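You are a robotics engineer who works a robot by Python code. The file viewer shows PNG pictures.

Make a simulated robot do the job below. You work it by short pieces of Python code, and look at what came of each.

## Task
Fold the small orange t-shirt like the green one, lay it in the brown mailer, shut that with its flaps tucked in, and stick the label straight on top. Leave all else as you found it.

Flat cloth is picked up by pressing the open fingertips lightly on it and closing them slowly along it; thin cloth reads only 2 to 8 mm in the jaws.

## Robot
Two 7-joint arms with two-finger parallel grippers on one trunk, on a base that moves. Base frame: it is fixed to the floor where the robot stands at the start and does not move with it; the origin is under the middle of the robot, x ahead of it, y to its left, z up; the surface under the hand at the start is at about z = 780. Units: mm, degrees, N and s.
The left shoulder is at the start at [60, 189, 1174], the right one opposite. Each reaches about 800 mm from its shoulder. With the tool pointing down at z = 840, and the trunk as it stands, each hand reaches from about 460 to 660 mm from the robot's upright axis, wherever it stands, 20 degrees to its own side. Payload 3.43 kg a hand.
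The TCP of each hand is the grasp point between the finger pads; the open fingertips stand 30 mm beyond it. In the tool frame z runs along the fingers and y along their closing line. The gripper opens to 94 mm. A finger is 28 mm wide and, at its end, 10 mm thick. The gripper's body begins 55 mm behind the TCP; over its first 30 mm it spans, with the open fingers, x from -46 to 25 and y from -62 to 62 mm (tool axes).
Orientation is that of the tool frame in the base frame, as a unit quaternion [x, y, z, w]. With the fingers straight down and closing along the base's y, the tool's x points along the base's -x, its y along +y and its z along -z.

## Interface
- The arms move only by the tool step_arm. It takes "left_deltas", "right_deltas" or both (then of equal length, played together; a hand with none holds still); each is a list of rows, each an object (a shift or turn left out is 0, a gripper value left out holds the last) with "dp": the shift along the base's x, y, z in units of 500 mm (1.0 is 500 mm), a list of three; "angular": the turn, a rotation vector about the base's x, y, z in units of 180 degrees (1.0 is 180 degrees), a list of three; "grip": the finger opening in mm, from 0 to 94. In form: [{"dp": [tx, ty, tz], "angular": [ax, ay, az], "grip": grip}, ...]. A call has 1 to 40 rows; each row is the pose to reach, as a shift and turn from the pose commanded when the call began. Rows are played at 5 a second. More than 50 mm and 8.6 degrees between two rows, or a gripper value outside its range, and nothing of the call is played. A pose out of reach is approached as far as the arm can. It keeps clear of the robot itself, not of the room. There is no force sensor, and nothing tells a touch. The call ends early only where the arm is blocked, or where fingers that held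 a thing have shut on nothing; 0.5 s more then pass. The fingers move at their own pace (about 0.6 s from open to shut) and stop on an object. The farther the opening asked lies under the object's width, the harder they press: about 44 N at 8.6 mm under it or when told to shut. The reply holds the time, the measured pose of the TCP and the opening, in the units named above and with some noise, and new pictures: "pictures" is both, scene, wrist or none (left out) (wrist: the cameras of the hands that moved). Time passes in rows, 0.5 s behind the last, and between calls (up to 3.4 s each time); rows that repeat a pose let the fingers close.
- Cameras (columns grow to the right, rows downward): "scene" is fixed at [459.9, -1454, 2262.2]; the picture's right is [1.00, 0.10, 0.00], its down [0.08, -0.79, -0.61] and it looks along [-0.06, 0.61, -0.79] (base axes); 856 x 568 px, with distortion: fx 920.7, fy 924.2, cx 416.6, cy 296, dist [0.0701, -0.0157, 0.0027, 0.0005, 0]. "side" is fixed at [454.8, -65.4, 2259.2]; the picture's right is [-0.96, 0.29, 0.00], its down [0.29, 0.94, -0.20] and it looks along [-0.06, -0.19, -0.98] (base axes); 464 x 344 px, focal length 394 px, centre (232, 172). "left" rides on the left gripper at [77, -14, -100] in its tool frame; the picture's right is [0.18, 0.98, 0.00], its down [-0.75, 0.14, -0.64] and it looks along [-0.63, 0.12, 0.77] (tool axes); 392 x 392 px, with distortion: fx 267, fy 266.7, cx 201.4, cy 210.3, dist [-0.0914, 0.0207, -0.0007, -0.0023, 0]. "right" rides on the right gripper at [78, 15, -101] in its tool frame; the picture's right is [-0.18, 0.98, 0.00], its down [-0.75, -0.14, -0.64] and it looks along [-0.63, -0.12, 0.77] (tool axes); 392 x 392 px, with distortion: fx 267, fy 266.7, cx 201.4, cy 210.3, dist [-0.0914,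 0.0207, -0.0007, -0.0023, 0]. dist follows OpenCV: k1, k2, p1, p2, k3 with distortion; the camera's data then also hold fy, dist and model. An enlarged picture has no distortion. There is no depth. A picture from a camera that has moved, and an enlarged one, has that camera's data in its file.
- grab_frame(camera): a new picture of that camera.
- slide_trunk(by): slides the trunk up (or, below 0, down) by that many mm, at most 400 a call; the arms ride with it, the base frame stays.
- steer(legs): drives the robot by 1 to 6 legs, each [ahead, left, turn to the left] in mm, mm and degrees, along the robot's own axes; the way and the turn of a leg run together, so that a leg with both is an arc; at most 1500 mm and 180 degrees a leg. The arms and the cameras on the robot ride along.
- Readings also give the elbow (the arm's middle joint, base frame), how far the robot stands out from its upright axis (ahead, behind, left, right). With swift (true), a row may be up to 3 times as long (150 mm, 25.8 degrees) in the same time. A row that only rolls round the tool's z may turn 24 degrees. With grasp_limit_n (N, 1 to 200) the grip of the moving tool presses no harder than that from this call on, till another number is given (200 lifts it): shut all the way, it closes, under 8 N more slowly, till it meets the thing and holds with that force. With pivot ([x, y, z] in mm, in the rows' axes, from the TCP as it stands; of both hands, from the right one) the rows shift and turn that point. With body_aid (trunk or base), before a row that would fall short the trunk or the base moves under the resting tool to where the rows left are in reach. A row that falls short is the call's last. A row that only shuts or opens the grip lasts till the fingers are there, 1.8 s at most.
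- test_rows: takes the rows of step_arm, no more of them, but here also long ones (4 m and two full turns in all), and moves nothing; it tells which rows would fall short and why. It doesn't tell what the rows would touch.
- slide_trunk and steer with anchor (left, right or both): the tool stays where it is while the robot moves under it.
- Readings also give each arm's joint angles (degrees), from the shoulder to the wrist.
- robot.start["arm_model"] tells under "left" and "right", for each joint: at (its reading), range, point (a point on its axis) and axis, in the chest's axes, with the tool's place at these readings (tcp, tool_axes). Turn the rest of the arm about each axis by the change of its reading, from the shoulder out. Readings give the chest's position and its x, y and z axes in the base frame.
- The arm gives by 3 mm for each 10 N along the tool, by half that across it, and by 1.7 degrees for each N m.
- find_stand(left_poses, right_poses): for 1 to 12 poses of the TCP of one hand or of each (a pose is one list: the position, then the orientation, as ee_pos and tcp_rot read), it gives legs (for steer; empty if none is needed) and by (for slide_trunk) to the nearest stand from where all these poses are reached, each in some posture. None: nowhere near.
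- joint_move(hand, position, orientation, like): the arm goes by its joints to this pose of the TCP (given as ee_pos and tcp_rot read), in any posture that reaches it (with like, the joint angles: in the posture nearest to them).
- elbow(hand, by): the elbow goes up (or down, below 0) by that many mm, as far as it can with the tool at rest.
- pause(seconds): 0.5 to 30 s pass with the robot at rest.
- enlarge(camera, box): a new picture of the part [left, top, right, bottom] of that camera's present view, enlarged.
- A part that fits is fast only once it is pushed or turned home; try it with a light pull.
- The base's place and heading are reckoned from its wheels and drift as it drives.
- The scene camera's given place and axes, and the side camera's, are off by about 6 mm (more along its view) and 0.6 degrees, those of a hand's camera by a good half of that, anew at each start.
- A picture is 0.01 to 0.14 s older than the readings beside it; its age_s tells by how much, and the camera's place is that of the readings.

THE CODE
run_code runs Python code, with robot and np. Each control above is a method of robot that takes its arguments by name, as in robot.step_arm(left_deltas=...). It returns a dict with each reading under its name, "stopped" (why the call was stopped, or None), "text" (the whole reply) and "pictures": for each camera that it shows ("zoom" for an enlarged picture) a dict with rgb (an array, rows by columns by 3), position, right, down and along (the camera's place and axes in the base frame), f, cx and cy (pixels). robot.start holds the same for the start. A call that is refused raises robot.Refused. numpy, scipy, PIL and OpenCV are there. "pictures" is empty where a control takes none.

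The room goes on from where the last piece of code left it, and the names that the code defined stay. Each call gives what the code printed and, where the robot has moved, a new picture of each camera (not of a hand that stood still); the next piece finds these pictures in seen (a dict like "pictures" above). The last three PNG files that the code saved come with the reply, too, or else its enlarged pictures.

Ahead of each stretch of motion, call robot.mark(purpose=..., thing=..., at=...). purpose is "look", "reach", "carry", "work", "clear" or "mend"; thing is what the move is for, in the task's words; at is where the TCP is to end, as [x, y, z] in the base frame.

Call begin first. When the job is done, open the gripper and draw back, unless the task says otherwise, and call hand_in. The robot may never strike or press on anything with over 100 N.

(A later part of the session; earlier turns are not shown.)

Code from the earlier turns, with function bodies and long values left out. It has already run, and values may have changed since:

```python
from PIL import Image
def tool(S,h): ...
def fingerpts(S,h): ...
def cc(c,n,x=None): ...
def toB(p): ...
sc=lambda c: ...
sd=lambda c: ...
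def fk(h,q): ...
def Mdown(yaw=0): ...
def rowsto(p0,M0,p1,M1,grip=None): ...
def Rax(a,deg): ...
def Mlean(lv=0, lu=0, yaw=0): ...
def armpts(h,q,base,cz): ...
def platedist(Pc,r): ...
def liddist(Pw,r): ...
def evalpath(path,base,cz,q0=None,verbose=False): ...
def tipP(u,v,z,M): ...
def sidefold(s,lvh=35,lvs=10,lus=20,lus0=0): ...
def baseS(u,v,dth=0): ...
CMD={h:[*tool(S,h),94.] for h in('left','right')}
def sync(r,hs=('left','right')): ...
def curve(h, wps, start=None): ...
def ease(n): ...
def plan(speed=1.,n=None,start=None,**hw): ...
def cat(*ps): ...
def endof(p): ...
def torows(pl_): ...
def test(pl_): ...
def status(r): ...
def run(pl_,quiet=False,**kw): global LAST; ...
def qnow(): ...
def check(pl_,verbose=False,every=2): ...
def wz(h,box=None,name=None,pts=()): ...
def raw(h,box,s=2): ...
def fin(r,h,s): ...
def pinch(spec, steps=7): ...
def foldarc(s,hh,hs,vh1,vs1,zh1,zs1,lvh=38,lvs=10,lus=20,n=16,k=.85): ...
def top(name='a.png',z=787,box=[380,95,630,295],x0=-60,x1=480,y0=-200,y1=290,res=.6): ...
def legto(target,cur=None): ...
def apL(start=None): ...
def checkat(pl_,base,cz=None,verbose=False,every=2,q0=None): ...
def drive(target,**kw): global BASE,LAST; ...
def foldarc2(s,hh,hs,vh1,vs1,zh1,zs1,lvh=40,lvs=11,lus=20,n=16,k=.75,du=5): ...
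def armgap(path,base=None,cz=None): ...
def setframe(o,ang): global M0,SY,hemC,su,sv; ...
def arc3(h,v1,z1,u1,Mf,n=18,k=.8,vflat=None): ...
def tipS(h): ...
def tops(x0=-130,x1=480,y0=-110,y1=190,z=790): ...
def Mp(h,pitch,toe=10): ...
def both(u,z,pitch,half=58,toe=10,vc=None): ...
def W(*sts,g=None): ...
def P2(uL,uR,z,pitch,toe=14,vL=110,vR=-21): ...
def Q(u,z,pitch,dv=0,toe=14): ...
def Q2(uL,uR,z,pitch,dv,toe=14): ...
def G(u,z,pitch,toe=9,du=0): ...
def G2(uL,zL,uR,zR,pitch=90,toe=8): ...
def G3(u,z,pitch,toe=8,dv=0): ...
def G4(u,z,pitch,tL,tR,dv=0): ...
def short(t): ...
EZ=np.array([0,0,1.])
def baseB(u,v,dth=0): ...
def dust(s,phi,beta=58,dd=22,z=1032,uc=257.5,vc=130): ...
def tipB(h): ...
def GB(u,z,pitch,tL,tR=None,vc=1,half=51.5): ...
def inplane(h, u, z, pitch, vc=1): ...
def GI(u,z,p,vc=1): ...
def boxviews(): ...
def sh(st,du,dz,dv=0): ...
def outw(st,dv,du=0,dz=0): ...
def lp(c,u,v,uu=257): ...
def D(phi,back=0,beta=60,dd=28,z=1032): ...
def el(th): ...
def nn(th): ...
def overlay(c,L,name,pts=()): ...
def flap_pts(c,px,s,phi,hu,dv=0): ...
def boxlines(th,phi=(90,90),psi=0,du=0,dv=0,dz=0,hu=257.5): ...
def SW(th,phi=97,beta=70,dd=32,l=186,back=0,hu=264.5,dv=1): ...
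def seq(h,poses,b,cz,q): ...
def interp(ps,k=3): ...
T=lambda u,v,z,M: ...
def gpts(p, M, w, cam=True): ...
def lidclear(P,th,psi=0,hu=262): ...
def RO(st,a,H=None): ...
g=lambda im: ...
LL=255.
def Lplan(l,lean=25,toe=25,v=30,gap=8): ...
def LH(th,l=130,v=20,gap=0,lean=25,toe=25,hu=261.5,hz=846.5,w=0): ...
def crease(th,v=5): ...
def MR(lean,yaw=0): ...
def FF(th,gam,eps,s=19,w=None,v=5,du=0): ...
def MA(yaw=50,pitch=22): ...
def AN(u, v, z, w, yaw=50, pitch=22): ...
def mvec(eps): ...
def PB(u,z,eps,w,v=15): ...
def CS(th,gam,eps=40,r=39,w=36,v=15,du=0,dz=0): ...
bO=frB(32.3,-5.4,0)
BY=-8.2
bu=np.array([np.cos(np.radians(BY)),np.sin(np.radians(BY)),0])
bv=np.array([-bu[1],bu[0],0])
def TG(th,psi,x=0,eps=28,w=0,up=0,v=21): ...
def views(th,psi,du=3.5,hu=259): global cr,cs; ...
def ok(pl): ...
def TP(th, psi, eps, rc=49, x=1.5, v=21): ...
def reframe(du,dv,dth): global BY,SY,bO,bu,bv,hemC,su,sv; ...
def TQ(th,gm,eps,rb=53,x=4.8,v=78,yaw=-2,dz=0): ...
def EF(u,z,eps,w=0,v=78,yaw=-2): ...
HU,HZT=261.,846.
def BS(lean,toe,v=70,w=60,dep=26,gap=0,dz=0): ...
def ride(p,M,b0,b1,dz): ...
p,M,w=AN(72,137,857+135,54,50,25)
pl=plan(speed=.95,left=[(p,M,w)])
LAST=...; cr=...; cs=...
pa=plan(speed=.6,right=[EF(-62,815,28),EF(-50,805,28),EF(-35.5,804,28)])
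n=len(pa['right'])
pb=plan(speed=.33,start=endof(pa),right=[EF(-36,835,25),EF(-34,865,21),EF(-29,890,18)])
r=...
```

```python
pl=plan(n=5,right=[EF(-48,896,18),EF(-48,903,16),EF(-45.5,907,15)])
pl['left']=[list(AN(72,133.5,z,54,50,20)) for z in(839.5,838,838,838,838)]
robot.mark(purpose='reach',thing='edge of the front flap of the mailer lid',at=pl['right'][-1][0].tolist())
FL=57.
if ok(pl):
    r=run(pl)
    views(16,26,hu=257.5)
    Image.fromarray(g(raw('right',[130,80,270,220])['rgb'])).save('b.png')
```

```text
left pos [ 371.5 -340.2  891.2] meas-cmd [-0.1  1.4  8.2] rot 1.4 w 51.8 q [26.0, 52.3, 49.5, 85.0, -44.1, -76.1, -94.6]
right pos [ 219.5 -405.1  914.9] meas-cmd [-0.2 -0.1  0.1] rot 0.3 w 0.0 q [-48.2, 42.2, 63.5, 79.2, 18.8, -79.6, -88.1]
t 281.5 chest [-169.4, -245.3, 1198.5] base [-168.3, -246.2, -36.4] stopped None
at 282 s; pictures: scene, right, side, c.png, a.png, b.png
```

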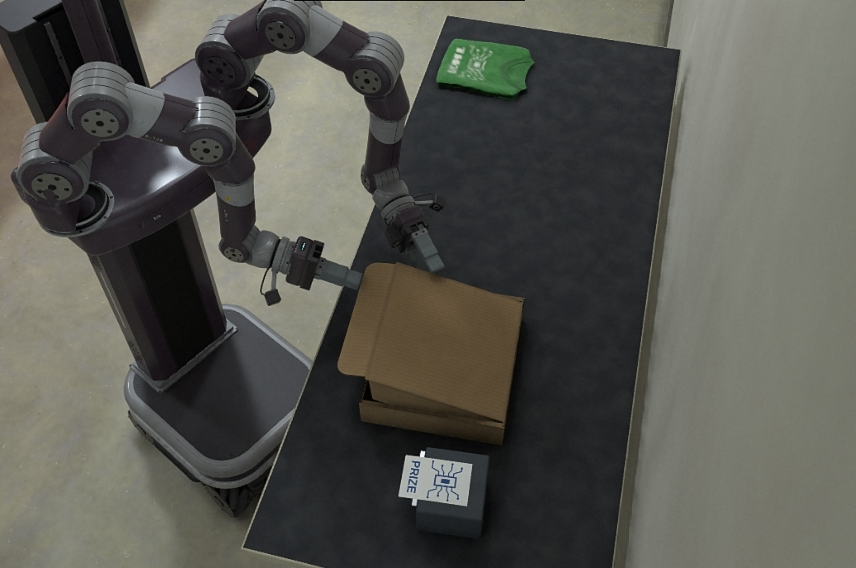

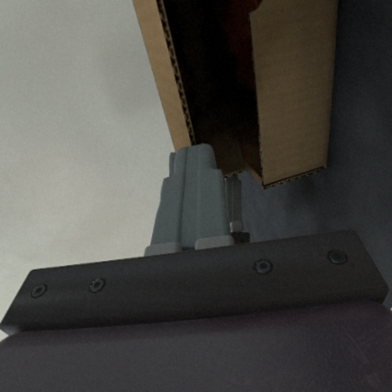

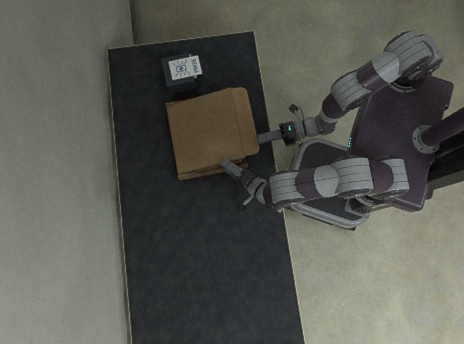

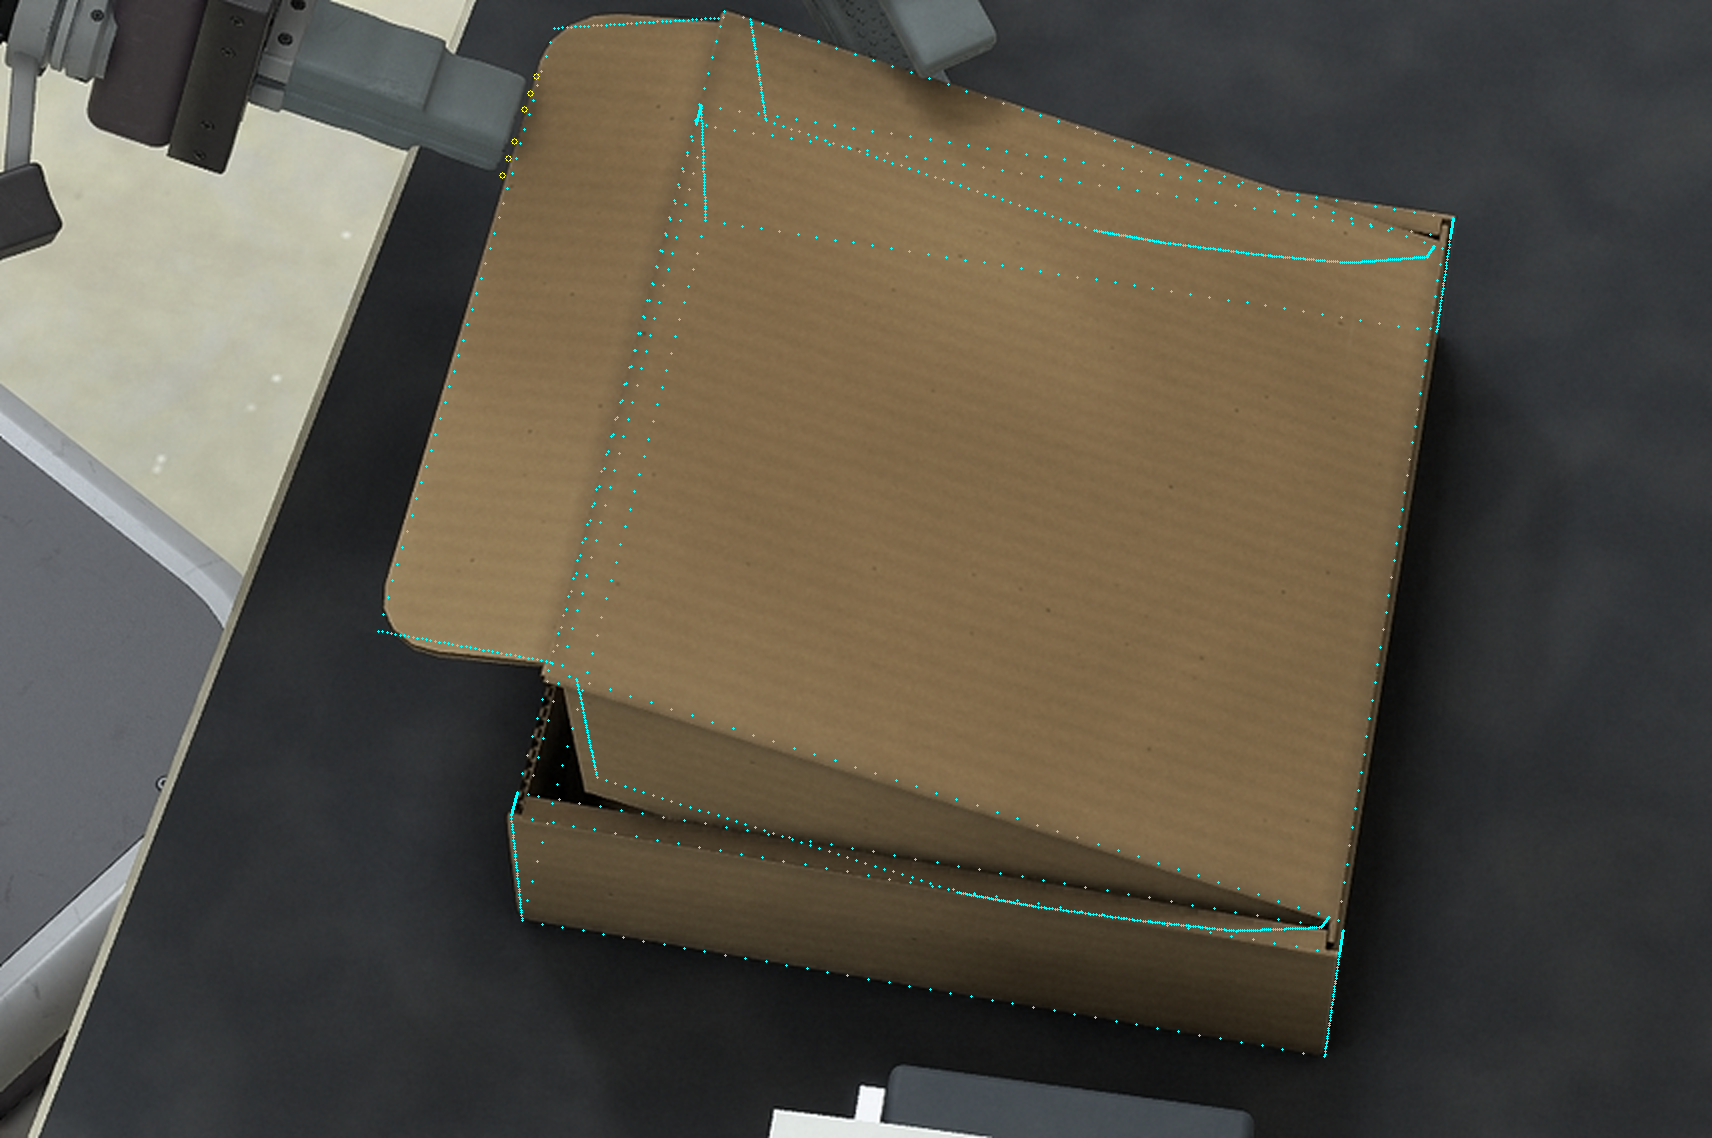

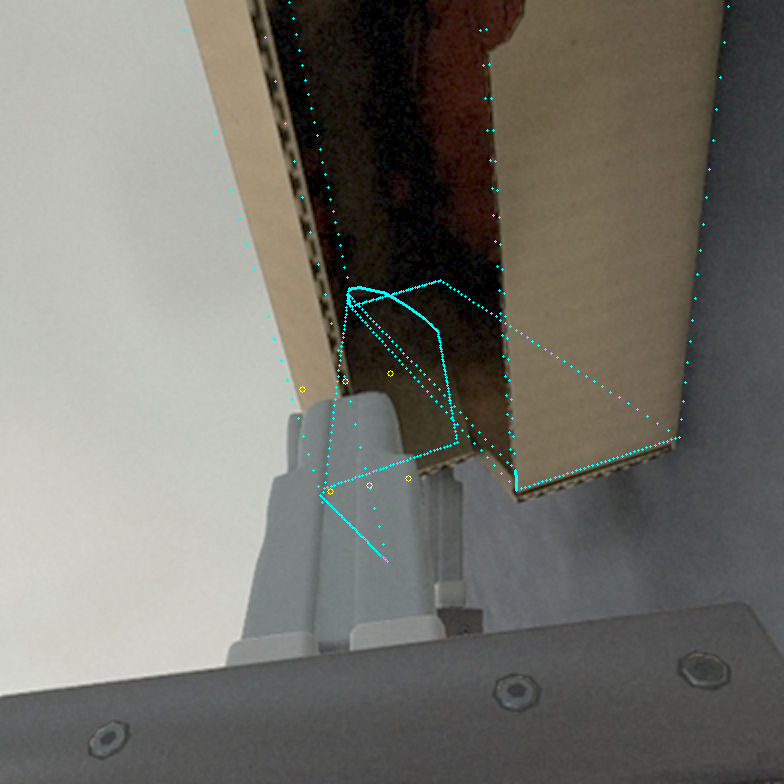

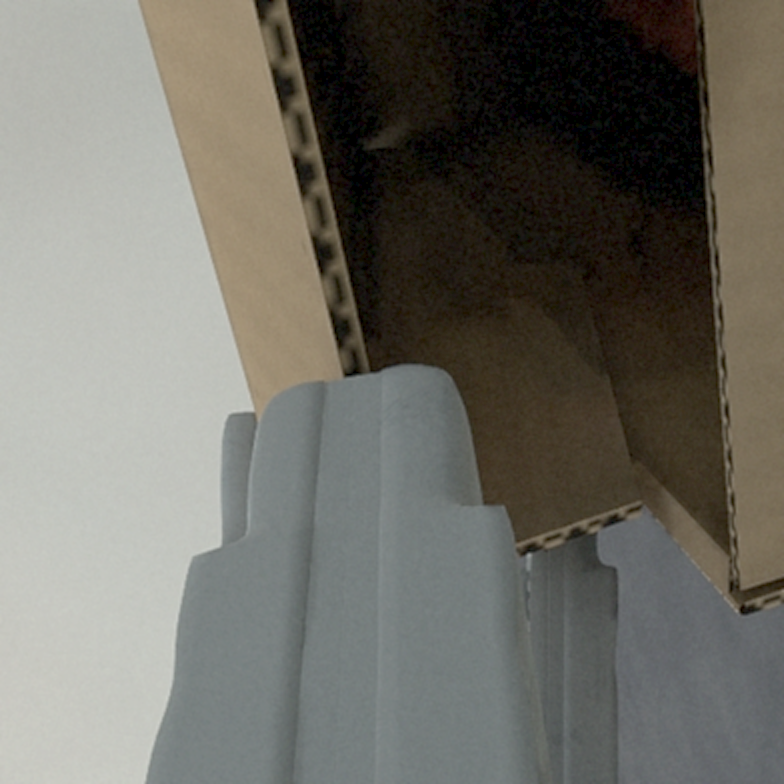

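```python
import inspect
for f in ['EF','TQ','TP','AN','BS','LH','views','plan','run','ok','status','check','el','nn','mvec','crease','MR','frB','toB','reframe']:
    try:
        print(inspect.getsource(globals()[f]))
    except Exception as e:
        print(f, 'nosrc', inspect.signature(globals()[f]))
print(CMD)
print(status())
```

```text
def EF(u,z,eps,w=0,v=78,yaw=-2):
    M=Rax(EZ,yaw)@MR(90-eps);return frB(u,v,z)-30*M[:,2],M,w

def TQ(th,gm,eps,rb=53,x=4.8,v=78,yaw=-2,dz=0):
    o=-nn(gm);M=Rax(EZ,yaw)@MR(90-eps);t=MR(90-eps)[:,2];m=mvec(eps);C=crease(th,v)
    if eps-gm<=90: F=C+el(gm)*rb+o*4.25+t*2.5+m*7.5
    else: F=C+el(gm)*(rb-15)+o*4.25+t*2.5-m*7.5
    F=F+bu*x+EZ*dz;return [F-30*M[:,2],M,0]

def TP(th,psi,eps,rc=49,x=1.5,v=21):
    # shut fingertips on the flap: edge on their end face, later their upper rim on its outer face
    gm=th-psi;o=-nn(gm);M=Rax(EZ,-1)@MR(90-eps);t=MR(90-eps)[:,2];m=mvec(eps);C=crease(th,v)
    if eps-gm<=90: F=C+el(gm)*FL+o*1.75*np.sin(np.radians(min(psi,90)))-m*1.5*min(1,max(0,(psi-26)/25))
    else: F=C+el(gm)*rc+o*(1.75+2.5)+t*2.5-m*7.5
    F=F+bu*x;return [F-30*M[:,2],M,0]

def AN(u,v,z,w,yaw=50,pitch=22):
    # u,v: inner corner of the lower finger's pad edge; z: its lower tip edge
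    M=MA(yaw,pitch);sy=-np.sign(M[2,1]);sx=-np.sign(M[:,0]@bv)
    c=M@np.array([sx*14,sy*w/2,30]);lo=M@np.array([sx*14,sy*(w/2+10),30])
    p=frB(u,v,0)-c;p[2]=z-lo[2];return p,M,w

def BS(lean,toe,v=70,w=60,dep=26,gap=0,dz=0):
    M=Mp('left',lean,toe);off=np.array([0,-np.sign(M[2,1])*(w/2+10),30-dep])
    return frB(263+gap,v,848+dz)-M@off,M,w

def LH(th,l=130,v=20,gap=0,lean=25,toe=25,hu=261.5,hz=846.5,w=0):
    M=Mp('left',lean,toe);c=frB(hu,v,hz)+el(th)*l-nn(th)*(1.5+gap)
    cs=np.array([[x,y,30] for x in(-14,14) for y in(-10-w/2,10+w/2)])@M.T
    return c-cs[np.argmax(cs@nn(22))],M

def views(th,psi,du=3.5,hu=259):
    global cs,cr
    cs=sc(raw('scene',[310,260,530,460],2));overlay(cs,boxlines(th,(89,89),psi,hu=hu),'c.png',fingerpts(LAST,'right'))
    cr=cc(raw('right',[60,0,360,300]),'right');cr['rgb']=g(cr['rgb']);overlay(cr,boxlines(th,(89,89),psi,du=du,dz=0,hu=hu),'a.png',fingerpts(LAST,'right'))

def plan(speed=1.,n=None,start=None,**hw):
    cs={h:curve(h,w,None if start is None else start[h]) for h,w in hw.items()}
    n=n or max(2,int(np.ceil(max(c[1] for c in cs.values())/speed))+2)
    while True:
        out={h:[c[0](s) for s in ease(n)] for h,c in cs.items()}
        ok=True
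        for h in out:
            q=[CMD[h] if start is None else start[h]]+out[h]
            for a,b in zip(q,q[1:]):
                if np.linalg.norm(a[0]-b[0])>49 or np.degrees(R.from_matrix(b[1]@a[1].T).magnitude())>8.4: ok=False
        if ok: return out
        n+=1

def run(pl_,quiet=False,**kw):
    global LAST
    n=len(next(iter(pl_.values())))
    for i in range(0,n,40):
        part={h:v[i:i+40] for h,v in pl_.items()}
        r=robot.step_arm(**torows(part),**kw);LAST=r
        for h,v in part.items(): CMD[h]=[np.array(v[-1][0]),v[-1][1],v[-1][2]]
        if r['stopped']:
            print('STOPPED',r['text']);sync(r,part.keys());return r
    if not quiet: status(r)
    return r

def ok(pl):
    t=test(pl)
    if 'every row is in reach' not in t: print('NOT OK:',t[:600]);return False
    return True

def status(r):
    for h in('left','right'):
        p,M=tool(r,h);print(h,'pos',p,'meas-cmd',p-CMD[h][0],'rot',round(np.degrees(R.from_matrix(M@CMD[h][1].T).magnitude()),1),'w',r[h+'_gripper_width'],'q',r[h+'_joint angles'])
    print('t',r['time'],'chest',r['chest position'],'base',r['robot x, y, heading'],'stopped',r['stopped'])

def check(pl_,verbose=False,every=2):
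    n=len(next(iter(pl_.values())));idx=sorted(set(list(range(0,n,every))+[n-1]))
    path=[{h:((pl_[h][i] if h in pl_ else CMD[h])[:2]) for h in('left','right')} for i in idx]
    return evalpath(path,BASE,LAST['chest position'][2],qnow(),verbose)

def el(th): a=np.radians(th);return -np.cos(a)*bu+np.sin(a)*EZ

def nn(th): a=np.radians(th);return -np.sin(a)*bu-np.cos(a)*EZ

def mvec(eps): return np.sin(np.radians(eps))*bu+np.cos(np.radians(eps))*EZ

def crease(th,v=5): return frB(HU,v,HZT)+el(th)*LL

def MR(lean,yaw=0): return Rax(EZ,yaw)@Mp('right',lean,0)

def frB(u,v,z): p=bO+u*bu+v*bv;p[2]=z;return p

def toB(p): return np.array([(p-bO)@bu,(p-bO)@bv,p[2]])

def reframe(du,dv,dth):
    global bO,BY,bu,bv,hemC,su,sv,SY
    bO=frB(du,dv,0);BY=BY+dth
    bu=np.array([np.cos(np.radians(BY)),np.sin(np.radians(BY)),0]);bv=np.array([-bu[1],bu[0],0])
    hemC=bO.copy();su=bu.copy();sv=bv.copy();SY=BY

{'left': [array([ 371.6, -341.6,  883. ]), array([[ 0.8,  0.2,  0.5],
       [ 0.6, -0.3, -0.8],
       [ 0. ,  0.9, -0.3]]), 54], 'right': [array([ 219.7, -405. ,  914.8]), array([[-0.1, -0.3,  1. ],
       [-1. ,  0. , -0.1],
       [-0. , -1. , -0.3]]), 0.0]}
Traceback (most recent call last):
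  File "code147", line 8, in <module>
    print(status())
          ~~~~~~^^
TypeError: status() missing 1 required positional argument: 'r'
at 282 s; pictures: none, as the robot has not moved
```

```python
status(LAST)
print(bO,BY,HU,HZT,LL,FL)
views(16,26)
```

```text
left pos [ 371.5 -340.2  891.2] meas-cmd [-0.1  1.4  8.2] rot 1.4 w 51.8 q [26.0, 52.3, 49.5, 85.0, -44.1, -76.1, -94.6]
right pos [ 219.5 -405.1  914.9] meas-cmd [-0.2 -0.1  0.1] rot 0.3 w 0.0 q [-48.2, 42.2, 63.5, 79.2, 18.8, -79.6, -88.1]
t 281.5 chest [-169.4, -245.3, 1198.5] base [-168.3, -246.2, -36.4] stopped None
[ 286.  -490.9    0. ] -5.621740397918938 261.0 846.0 255.0 57.0
at 282 s; pictures: c.png, a.png
```

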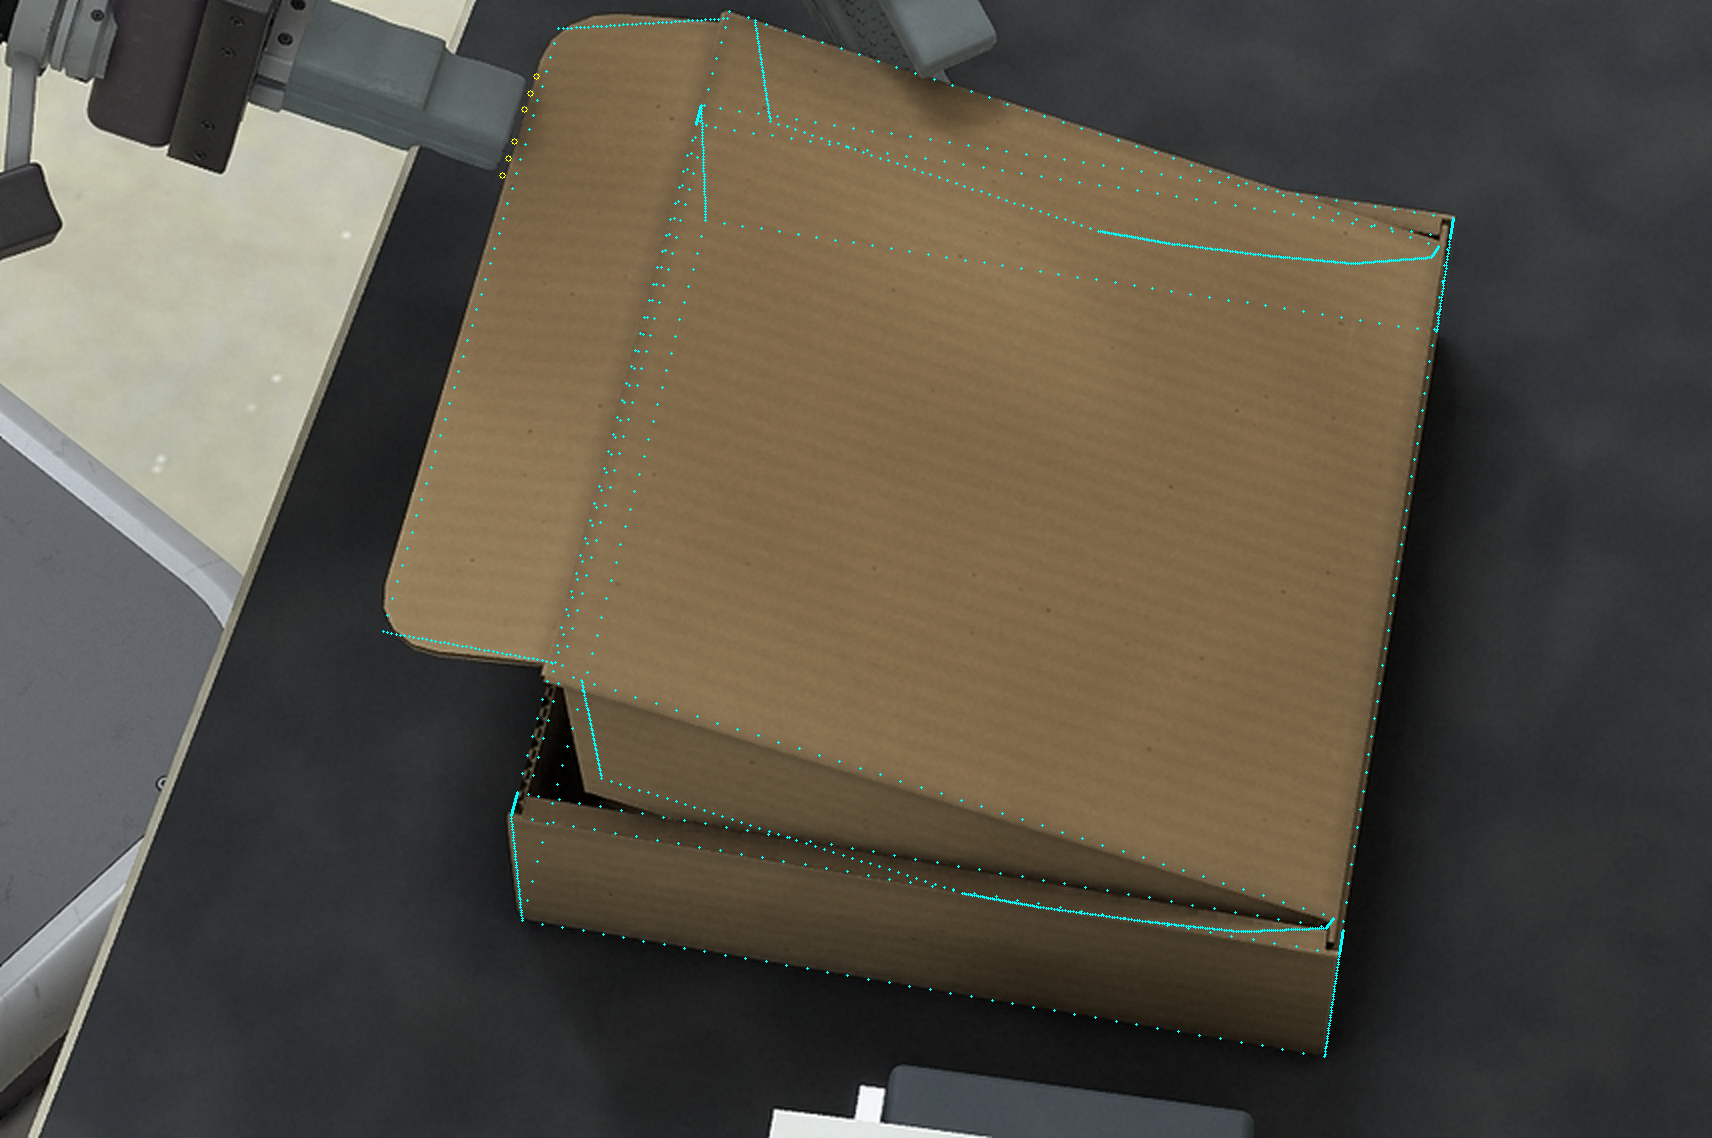

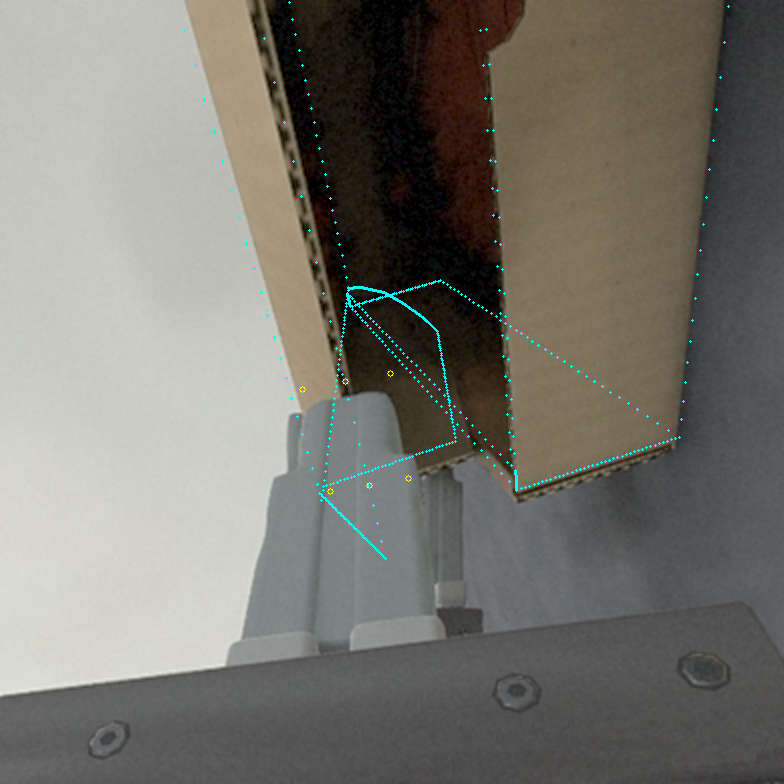

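```python
def TG(th,psi,eps=15,x=3,v=78,yaw=-2,up=0):
    gm=th-psi;o=-nn(gm);M=Rax(EZ,yaw)@MR(90-eps)
    F=crease(th,v)+el(gm)*FL+o*1.75*np.sin(np.radians(min(psi,90)))+bu*x+mvec(eps)*up
    return [F-30*M[:,2],M,0]
wp=[TG(16,26,x=0,up=.5),TG(16.2,36,x=2,up=.5),TG(16.4,48,x=3,up=.5),TG(16.5,60,x=3,up=.5),TG(16.5,72,x=3,up=.5)]
for w in wp: print(toB(w[0]+30*w[1][:,2]))
pl=plan(n=16,right=wp)
if ok(pl):
    robot.mark(purpose='work',thing='front flap of the brown mailer',at=list(map(float,wp[-1][0])))
    r=run(pl)
    views(16.5,72)
```

```text
[-40.3  78.  907.6]
[-35.7  78.  899.3]
[-29.7  78.  889.7]
[-22.8  78.  880.8]
[-14.   78.  872.9]
left pos [ 371.5 -340.3  891.4] meas-cmd [-0.1  1.3  8.4] rot 1.3 w 51.8 q [25.9, 52.4, 49.5, 84.9, -43.9, -76.1, -94.7]
right pos [ 246.9 -407.9  880.3] meas-cmd [-4.1  0.2 -0.3] rot 0.5 w 0.0 q [-46.4, 52.3, 59.4, 69.7, 17.0, -76.0, -89.5]
t 284.8 chest [-170.0, -245.2, 1198.8] base [-168.3, -246.2, -36.4] stopped None
at 285 s; pictures: scene, right, side, c.png, a.png
```

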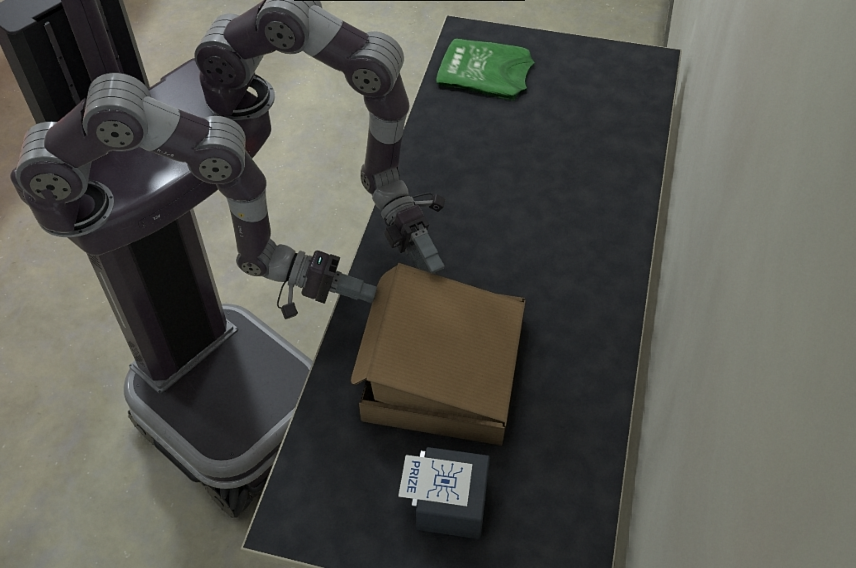

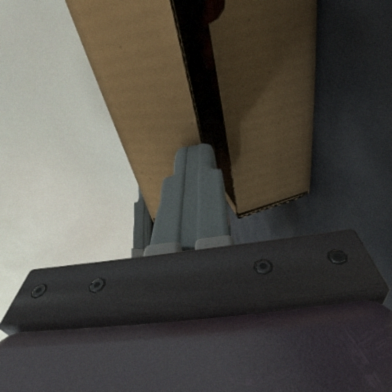

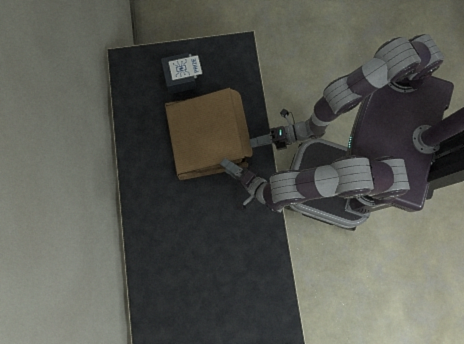

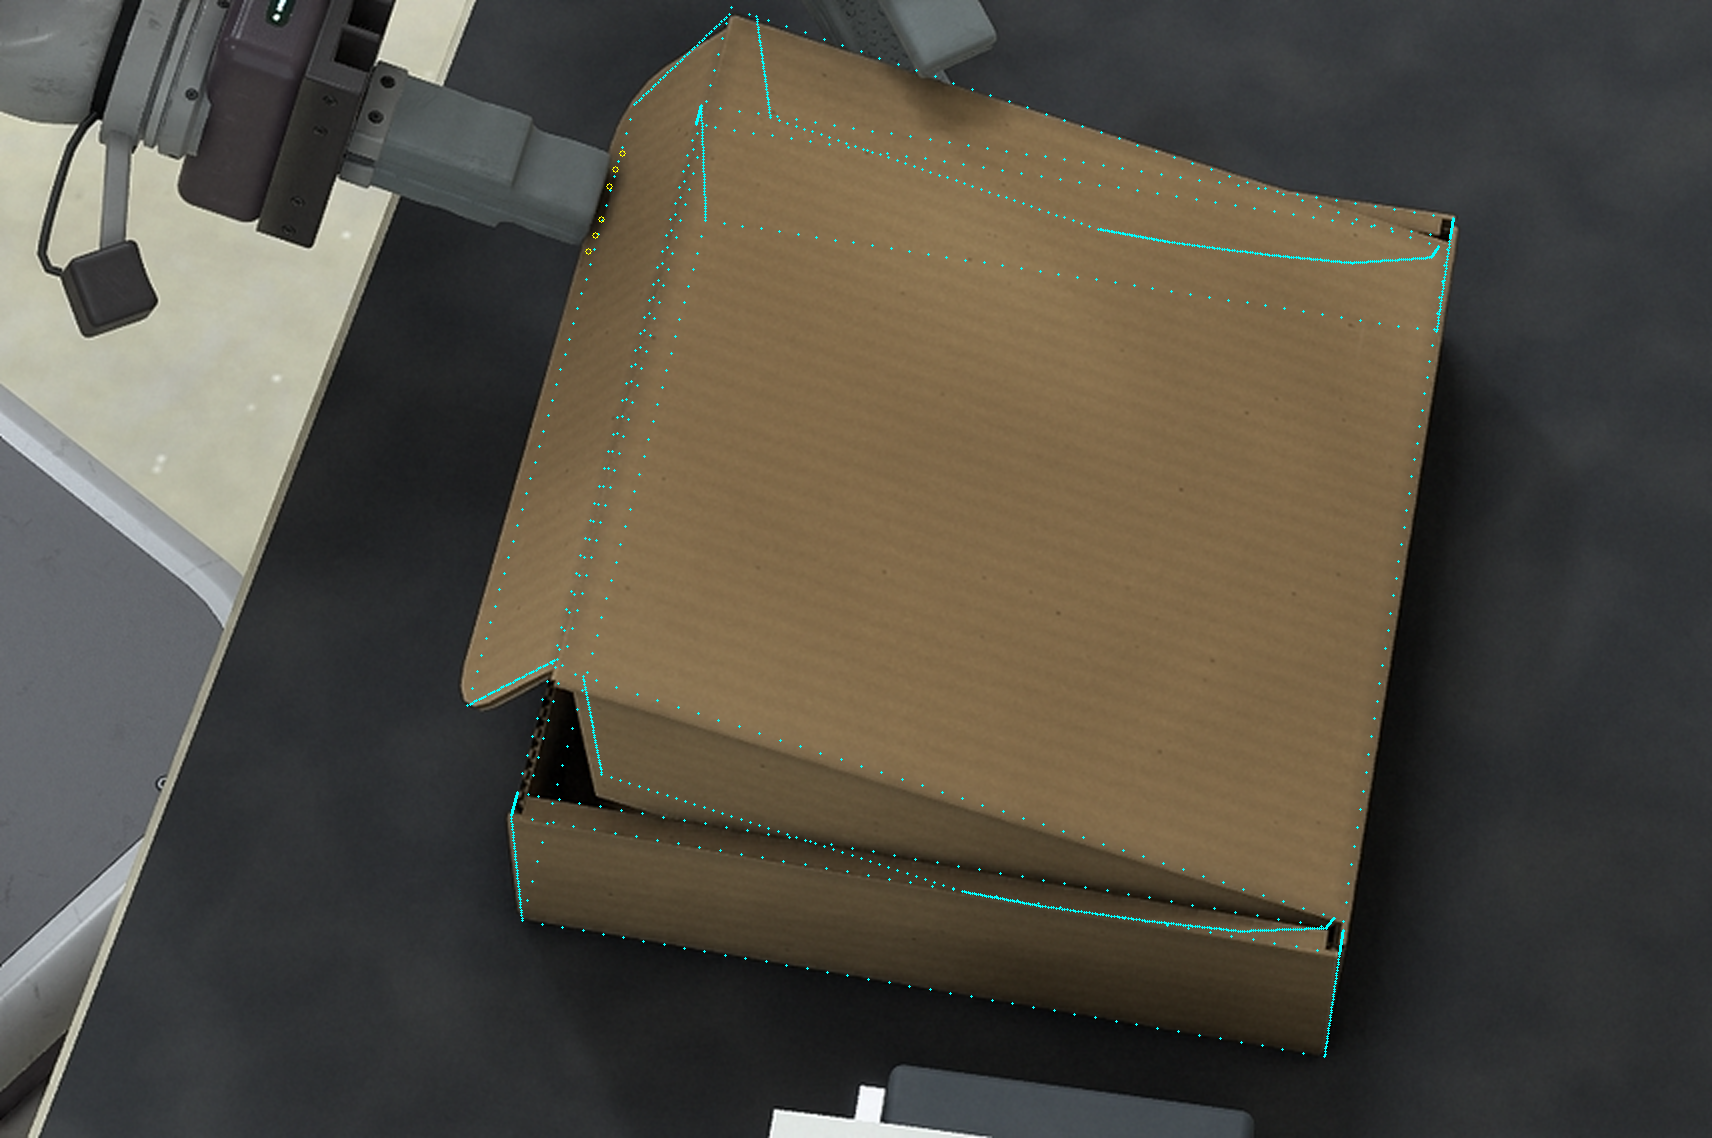

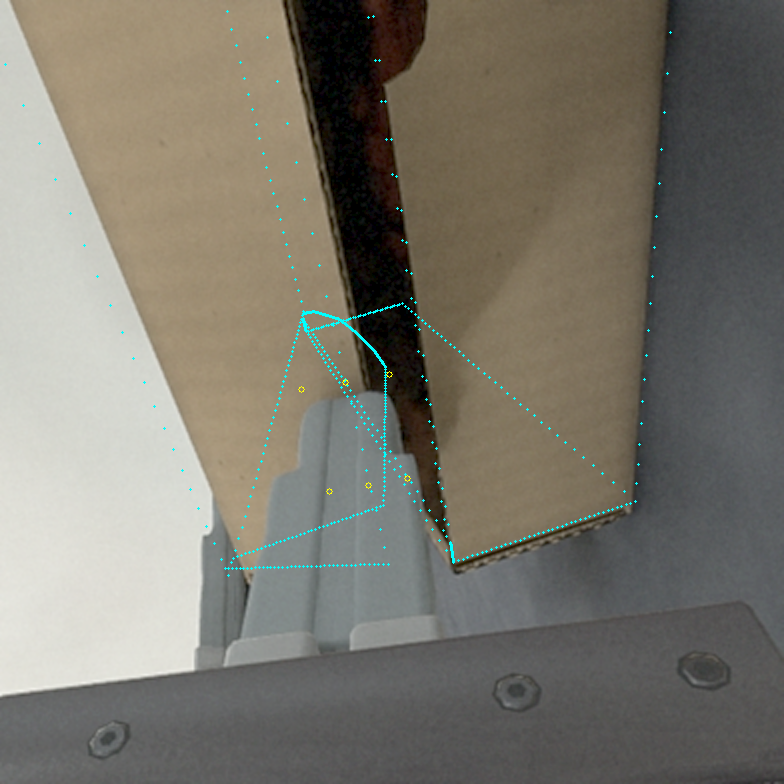

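```python
def rayB(c,px):
    d=np.array(c['along'])+np.array(c['right'])*(px[0]-c['cx'])/c['f']+np.array(c['down'])*(px[1]-c['cy'])/c['f']
    return toB(np.array(c['position'])),np.array([d@bu,d@bv,d[2]])
def atu(c,px,u): o,d=rayB(c,px);return o+d*(u-o[0])/d[0]
def atv(c,px,v): o,d=rayB(c,px);return o+d*(v-o[1])/d[1]
p,M=tool(LAST,'right');print('face',toB(p+30*M[:,2]),'cam',toB(np.array(cr['position'])))
for px in[(285,0),(310,135),(338,265),(365,393)]: print('edge',atu(cr,px,-17))
for px in[(10,0),(100,215),(215,495),(247,570)]: print('crease',atu(cr,px,19))
for px in[(385,85),(415,330),(452,565)]: print('walltop',atu(cr,px,3.5))
for px,v in[((553,672),-131),((733,14),131),((465,700),-115),((470,700),-110),((640,95),110),((1343,925),-131),((1456,232),131)]: print(px,atv(cs,px,v))
z=sc(raw('scene',[355,360,400,410],1));z['rgb']=g(z['rgb']);overlay(z,boxlines(15.5,(89,89),69,hu=261),'b.png')
```

```text
face [-18.1  78.  872.4] cam [-153.9    6.5  892.7]
edge [-17.   -0.8 867.6]
edge [-17.   18.  868.2]
edge [-17.   40.6 868.2]
edge [-17.   68.7 868.2]
crease [ 19.  -12.1 912.9]
crease [ 19.   25.4 912.6]
crease [ 19.  102.2 912.6]
crease [ 19.  132.1 912.2]
walltop [  3.5  14.7 847.1]
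walltop [  3.5  65.7 848.6]
walltop [  3.5 144.7 848.1]
(553, 672) [  13.9 -131.   915.3]
(733, 14) [ 15.3 131.  914.9]
(465, 700) [ -20.4 -115.   863.8]
(470, 700) [ -20.5 -110.   855.9]
(640, 95) [-12.5 110.  891.2]
(1343, 925) [ 259.3 -131.   843.2]
(1456, 232) [261.3 131.  856. ]
at 285 s; pictures: b.png
```

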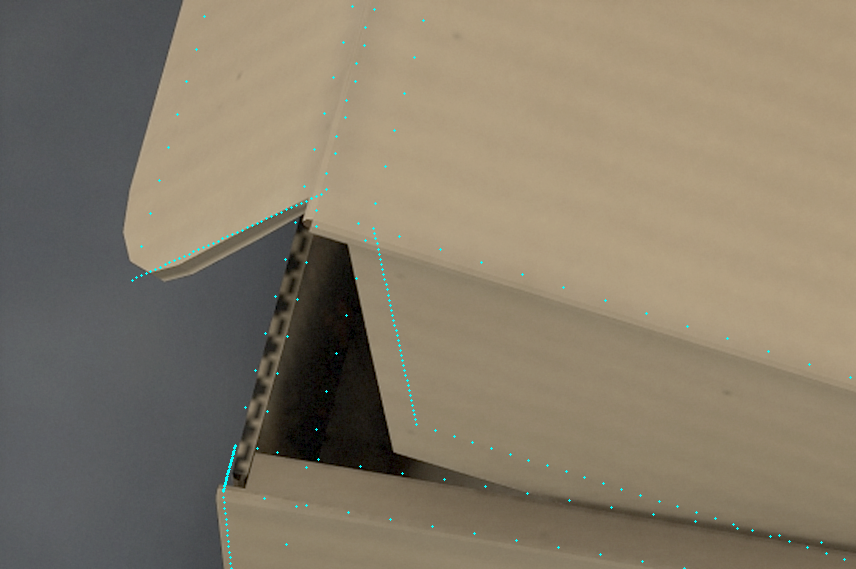

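```python
def TR(th,psi,eps,rc=45,x=6.5,v=78,yaw=-2,dz=0):
    gm=th-psi;o=-nn(gm);M=Rax(EZ,yaw)@MR(90-eps);t=MR(90-eps)[:,2];m=mvec(eps)
    F=crease(th,v)+el(gm)*rc+o*4.25+t*2.5-m*7.5+bu*x+EZ*dz
    return [F-30*M[:,2],M,0]
wp=[TG(15.8,78,x=6.3,up=4.2),TG(16.5,90,x=6.5,up=4.2),TR(16.5,96,24,45.2),TR(16,100.5,40,44.6)]
for w in wp: 
    F=w[0]+30*w[1][:,2];print(toB(F),'low',min((F+w[1][:,1]*s*10)[2] for s in(1,-1)))
pl=plan(n=16,right=wp)
if ok(pl):
    robot.mark(purpose='work',thing='front flap of the brown mailer',at=list(map(float,wp[-1][0])))
    r=run(pl)
    views(16,100.5)
```

```text
[ -5.1  78.  869.9] low 860.2063188188198
[  6.2  78.  868.3] low 858.6658450727684
[  9.8  78.  866.9] low 857.7514049445163
[ 11.   78.  864.9] low 857.2874529555711
left pos [ 371.6 -340.4  891.3] meas-cmd [-0.   1.2  8.3] rot 1.3 w 51.8 q [25.9, 52.3, 49.5, 85.0, -43.9, -76.1, -94.7]
right pos [ 278.5 -411.   884.7] meas-cmd [-3.3  0.3  0.5] rot 0.4 w 0.0 q [-43.2, 43.9, 48.1, 75.8, 17.7, -38.0, -94.9]
t 288.2 chest [-169.8, -245.5, 1198.8] base [-168.3, -246.2, -36.4] stopped None
at 288 s; pictures: scene, right, side, c.png, a.png
```

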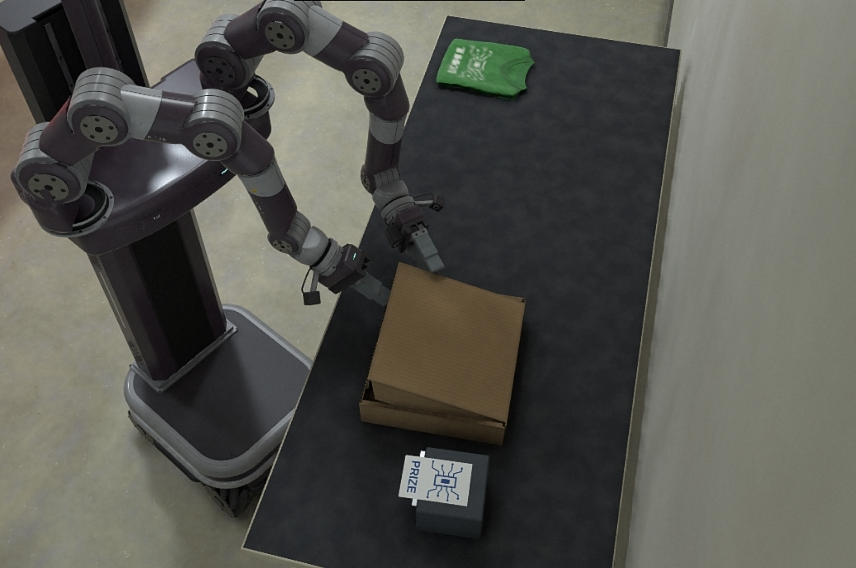

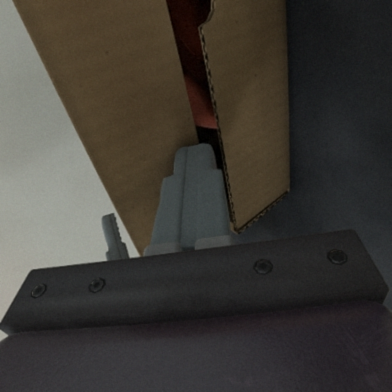

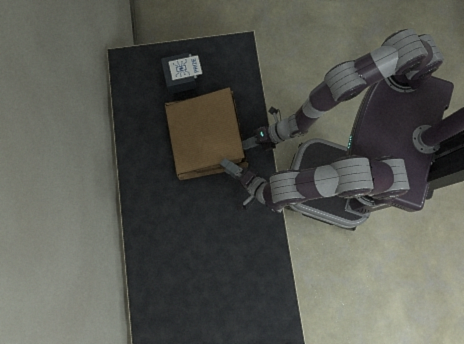

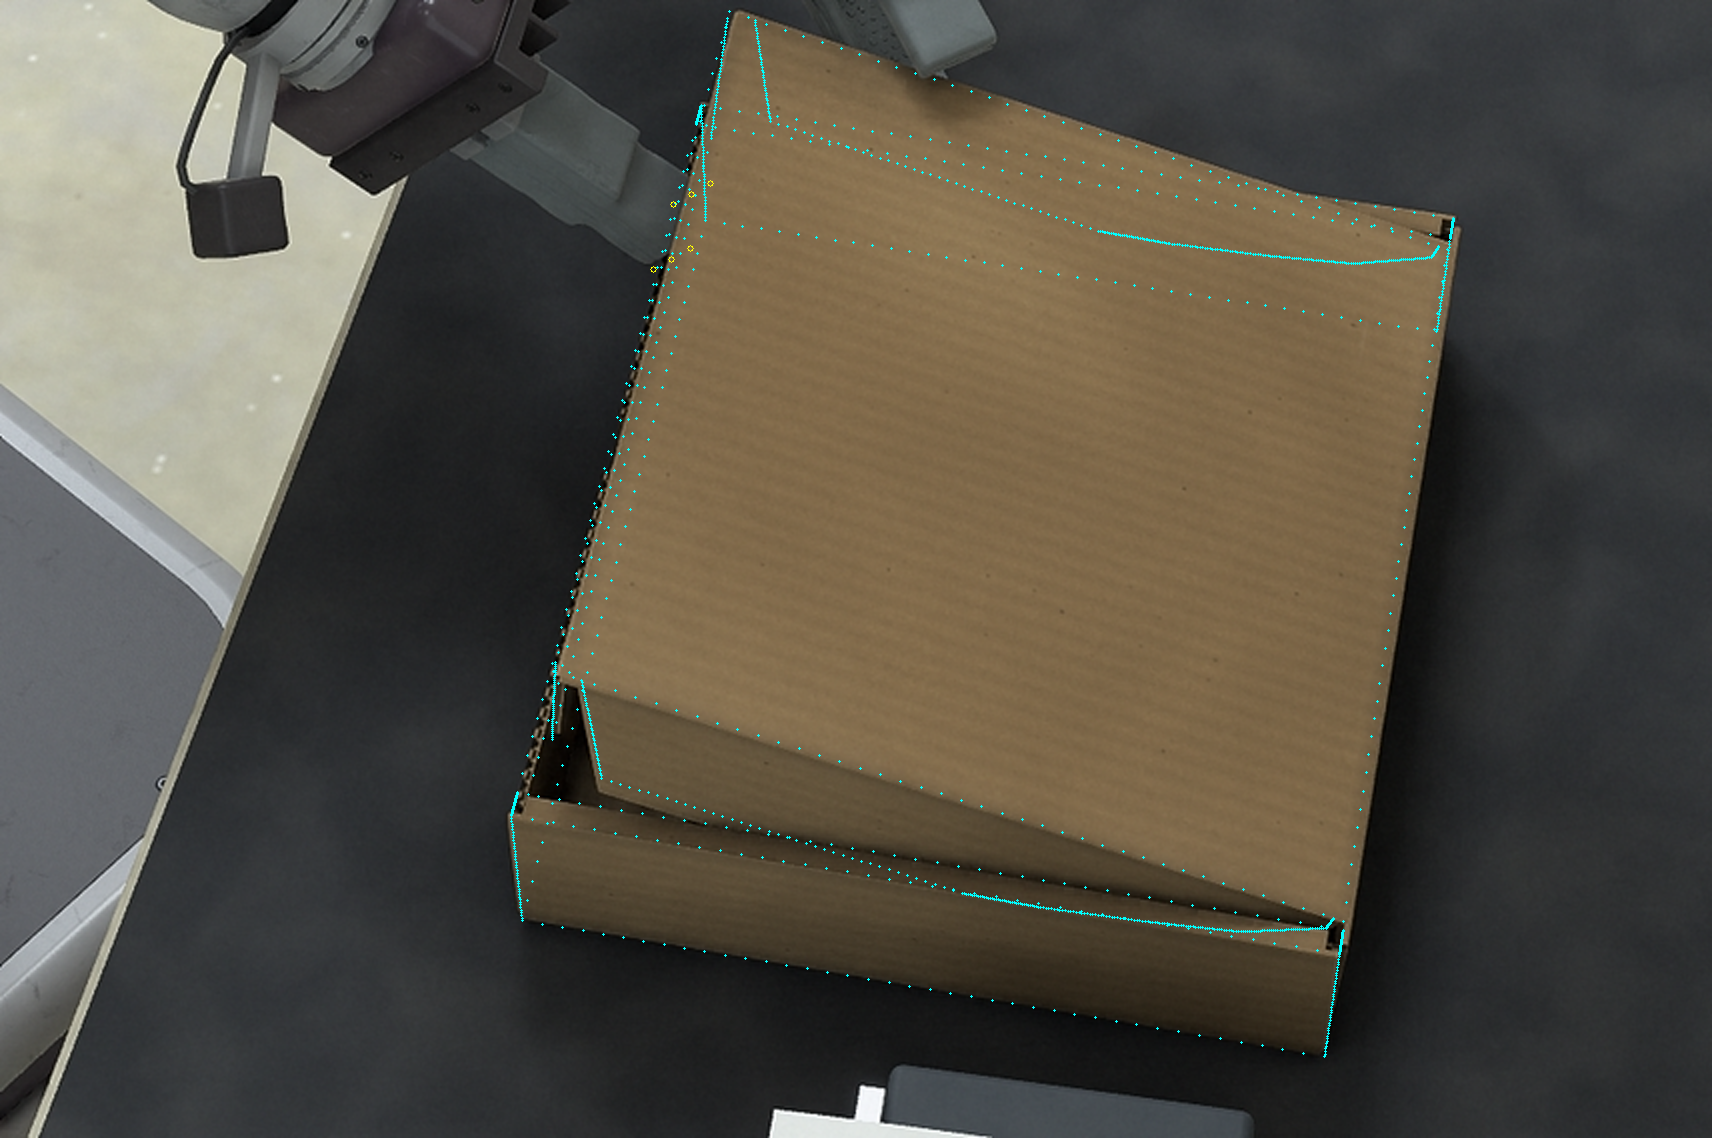

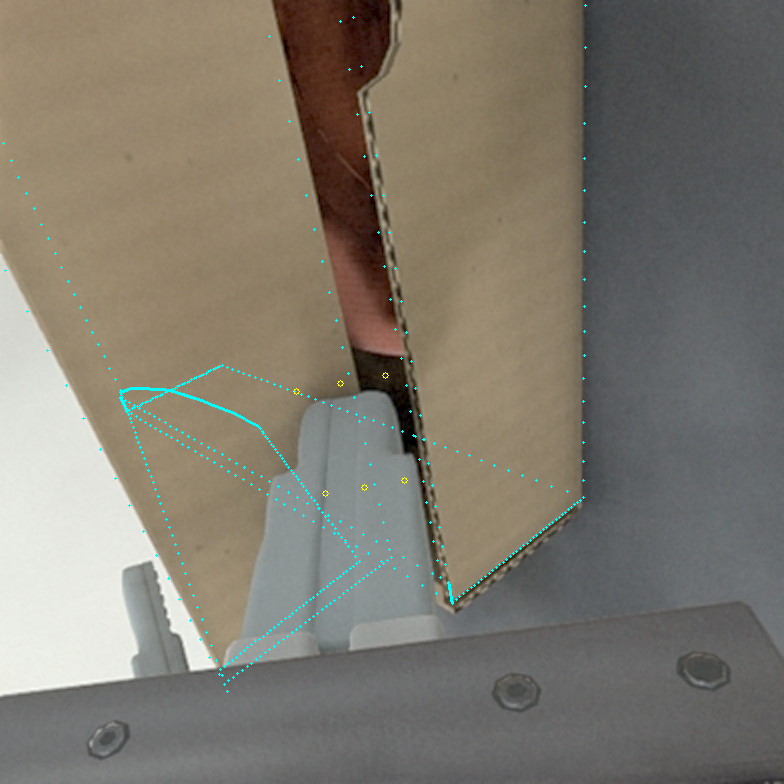

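```python
p,M=tool(LAST,'right');print('face',toB(p+30*M[:,2]),'cam',toB(np.array(cr['position'])))
for u in (9,12,15):
  for px in[(274,0),(322,220),(358,388)]: print('edge',u,atu(cr,px,u))
for px in[(358,92),(405,355),(438,560)]: print('wall inner',atu(cr,px,7))
for px in[(369,95),(414,355),(448,560)]: print('wall outer',atu(cr,px,3.5))
for px in[(0,240),(100,440),(215,665)]: print('crease',atu(cr,px,18))
z=sc(raw('scene',[360,370,396,410],1));z['rgb']=g(z['rgb']);overlay(z,boxlines(15.5,(89,89),100,hu=261),'b.png')
from PIL import Image
z2=sc(raw('scene',[364,378,388,402],1));Image.fromarray(g(z2['rgb'])).save('d.png')
```

```text
face [  7.6  78.1 865.4] cam [-107.6    6.4  939.3]
edge 9 [  9.   -1.2 858.9]
edge 9 [  9.   32.4 859.3]
edge 9 [  9.   68.2 859.8]
edge 12 [ 12.   -1.4 856.8]
edge 12 [ 12.   33.1 857.2]
edge 12 [ 12.   69.7 857.8]
edge 15 [ 15.   -1.6 854.8]
edge 15 [ 15.   33.8 855.1]
edge 15 [ 15.   71.3 855.7]
wall inner [  7.   14.1 846.3]
wall inner [  7.   65.6 846.1]
wall inner [  7.  128.5 847.1]
wall outer [  3.5  14.8 846.8]
wall outer [  3.5  64.9 846.3]
wall outer [  3.5 127.3 846.2]
crease [ 18.   19.4 914.7]
crease [ 18.   55.7 915.3]
crease [ 18.  121.4 915.9]
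at 288 s; pictures: b.png, d.png
```

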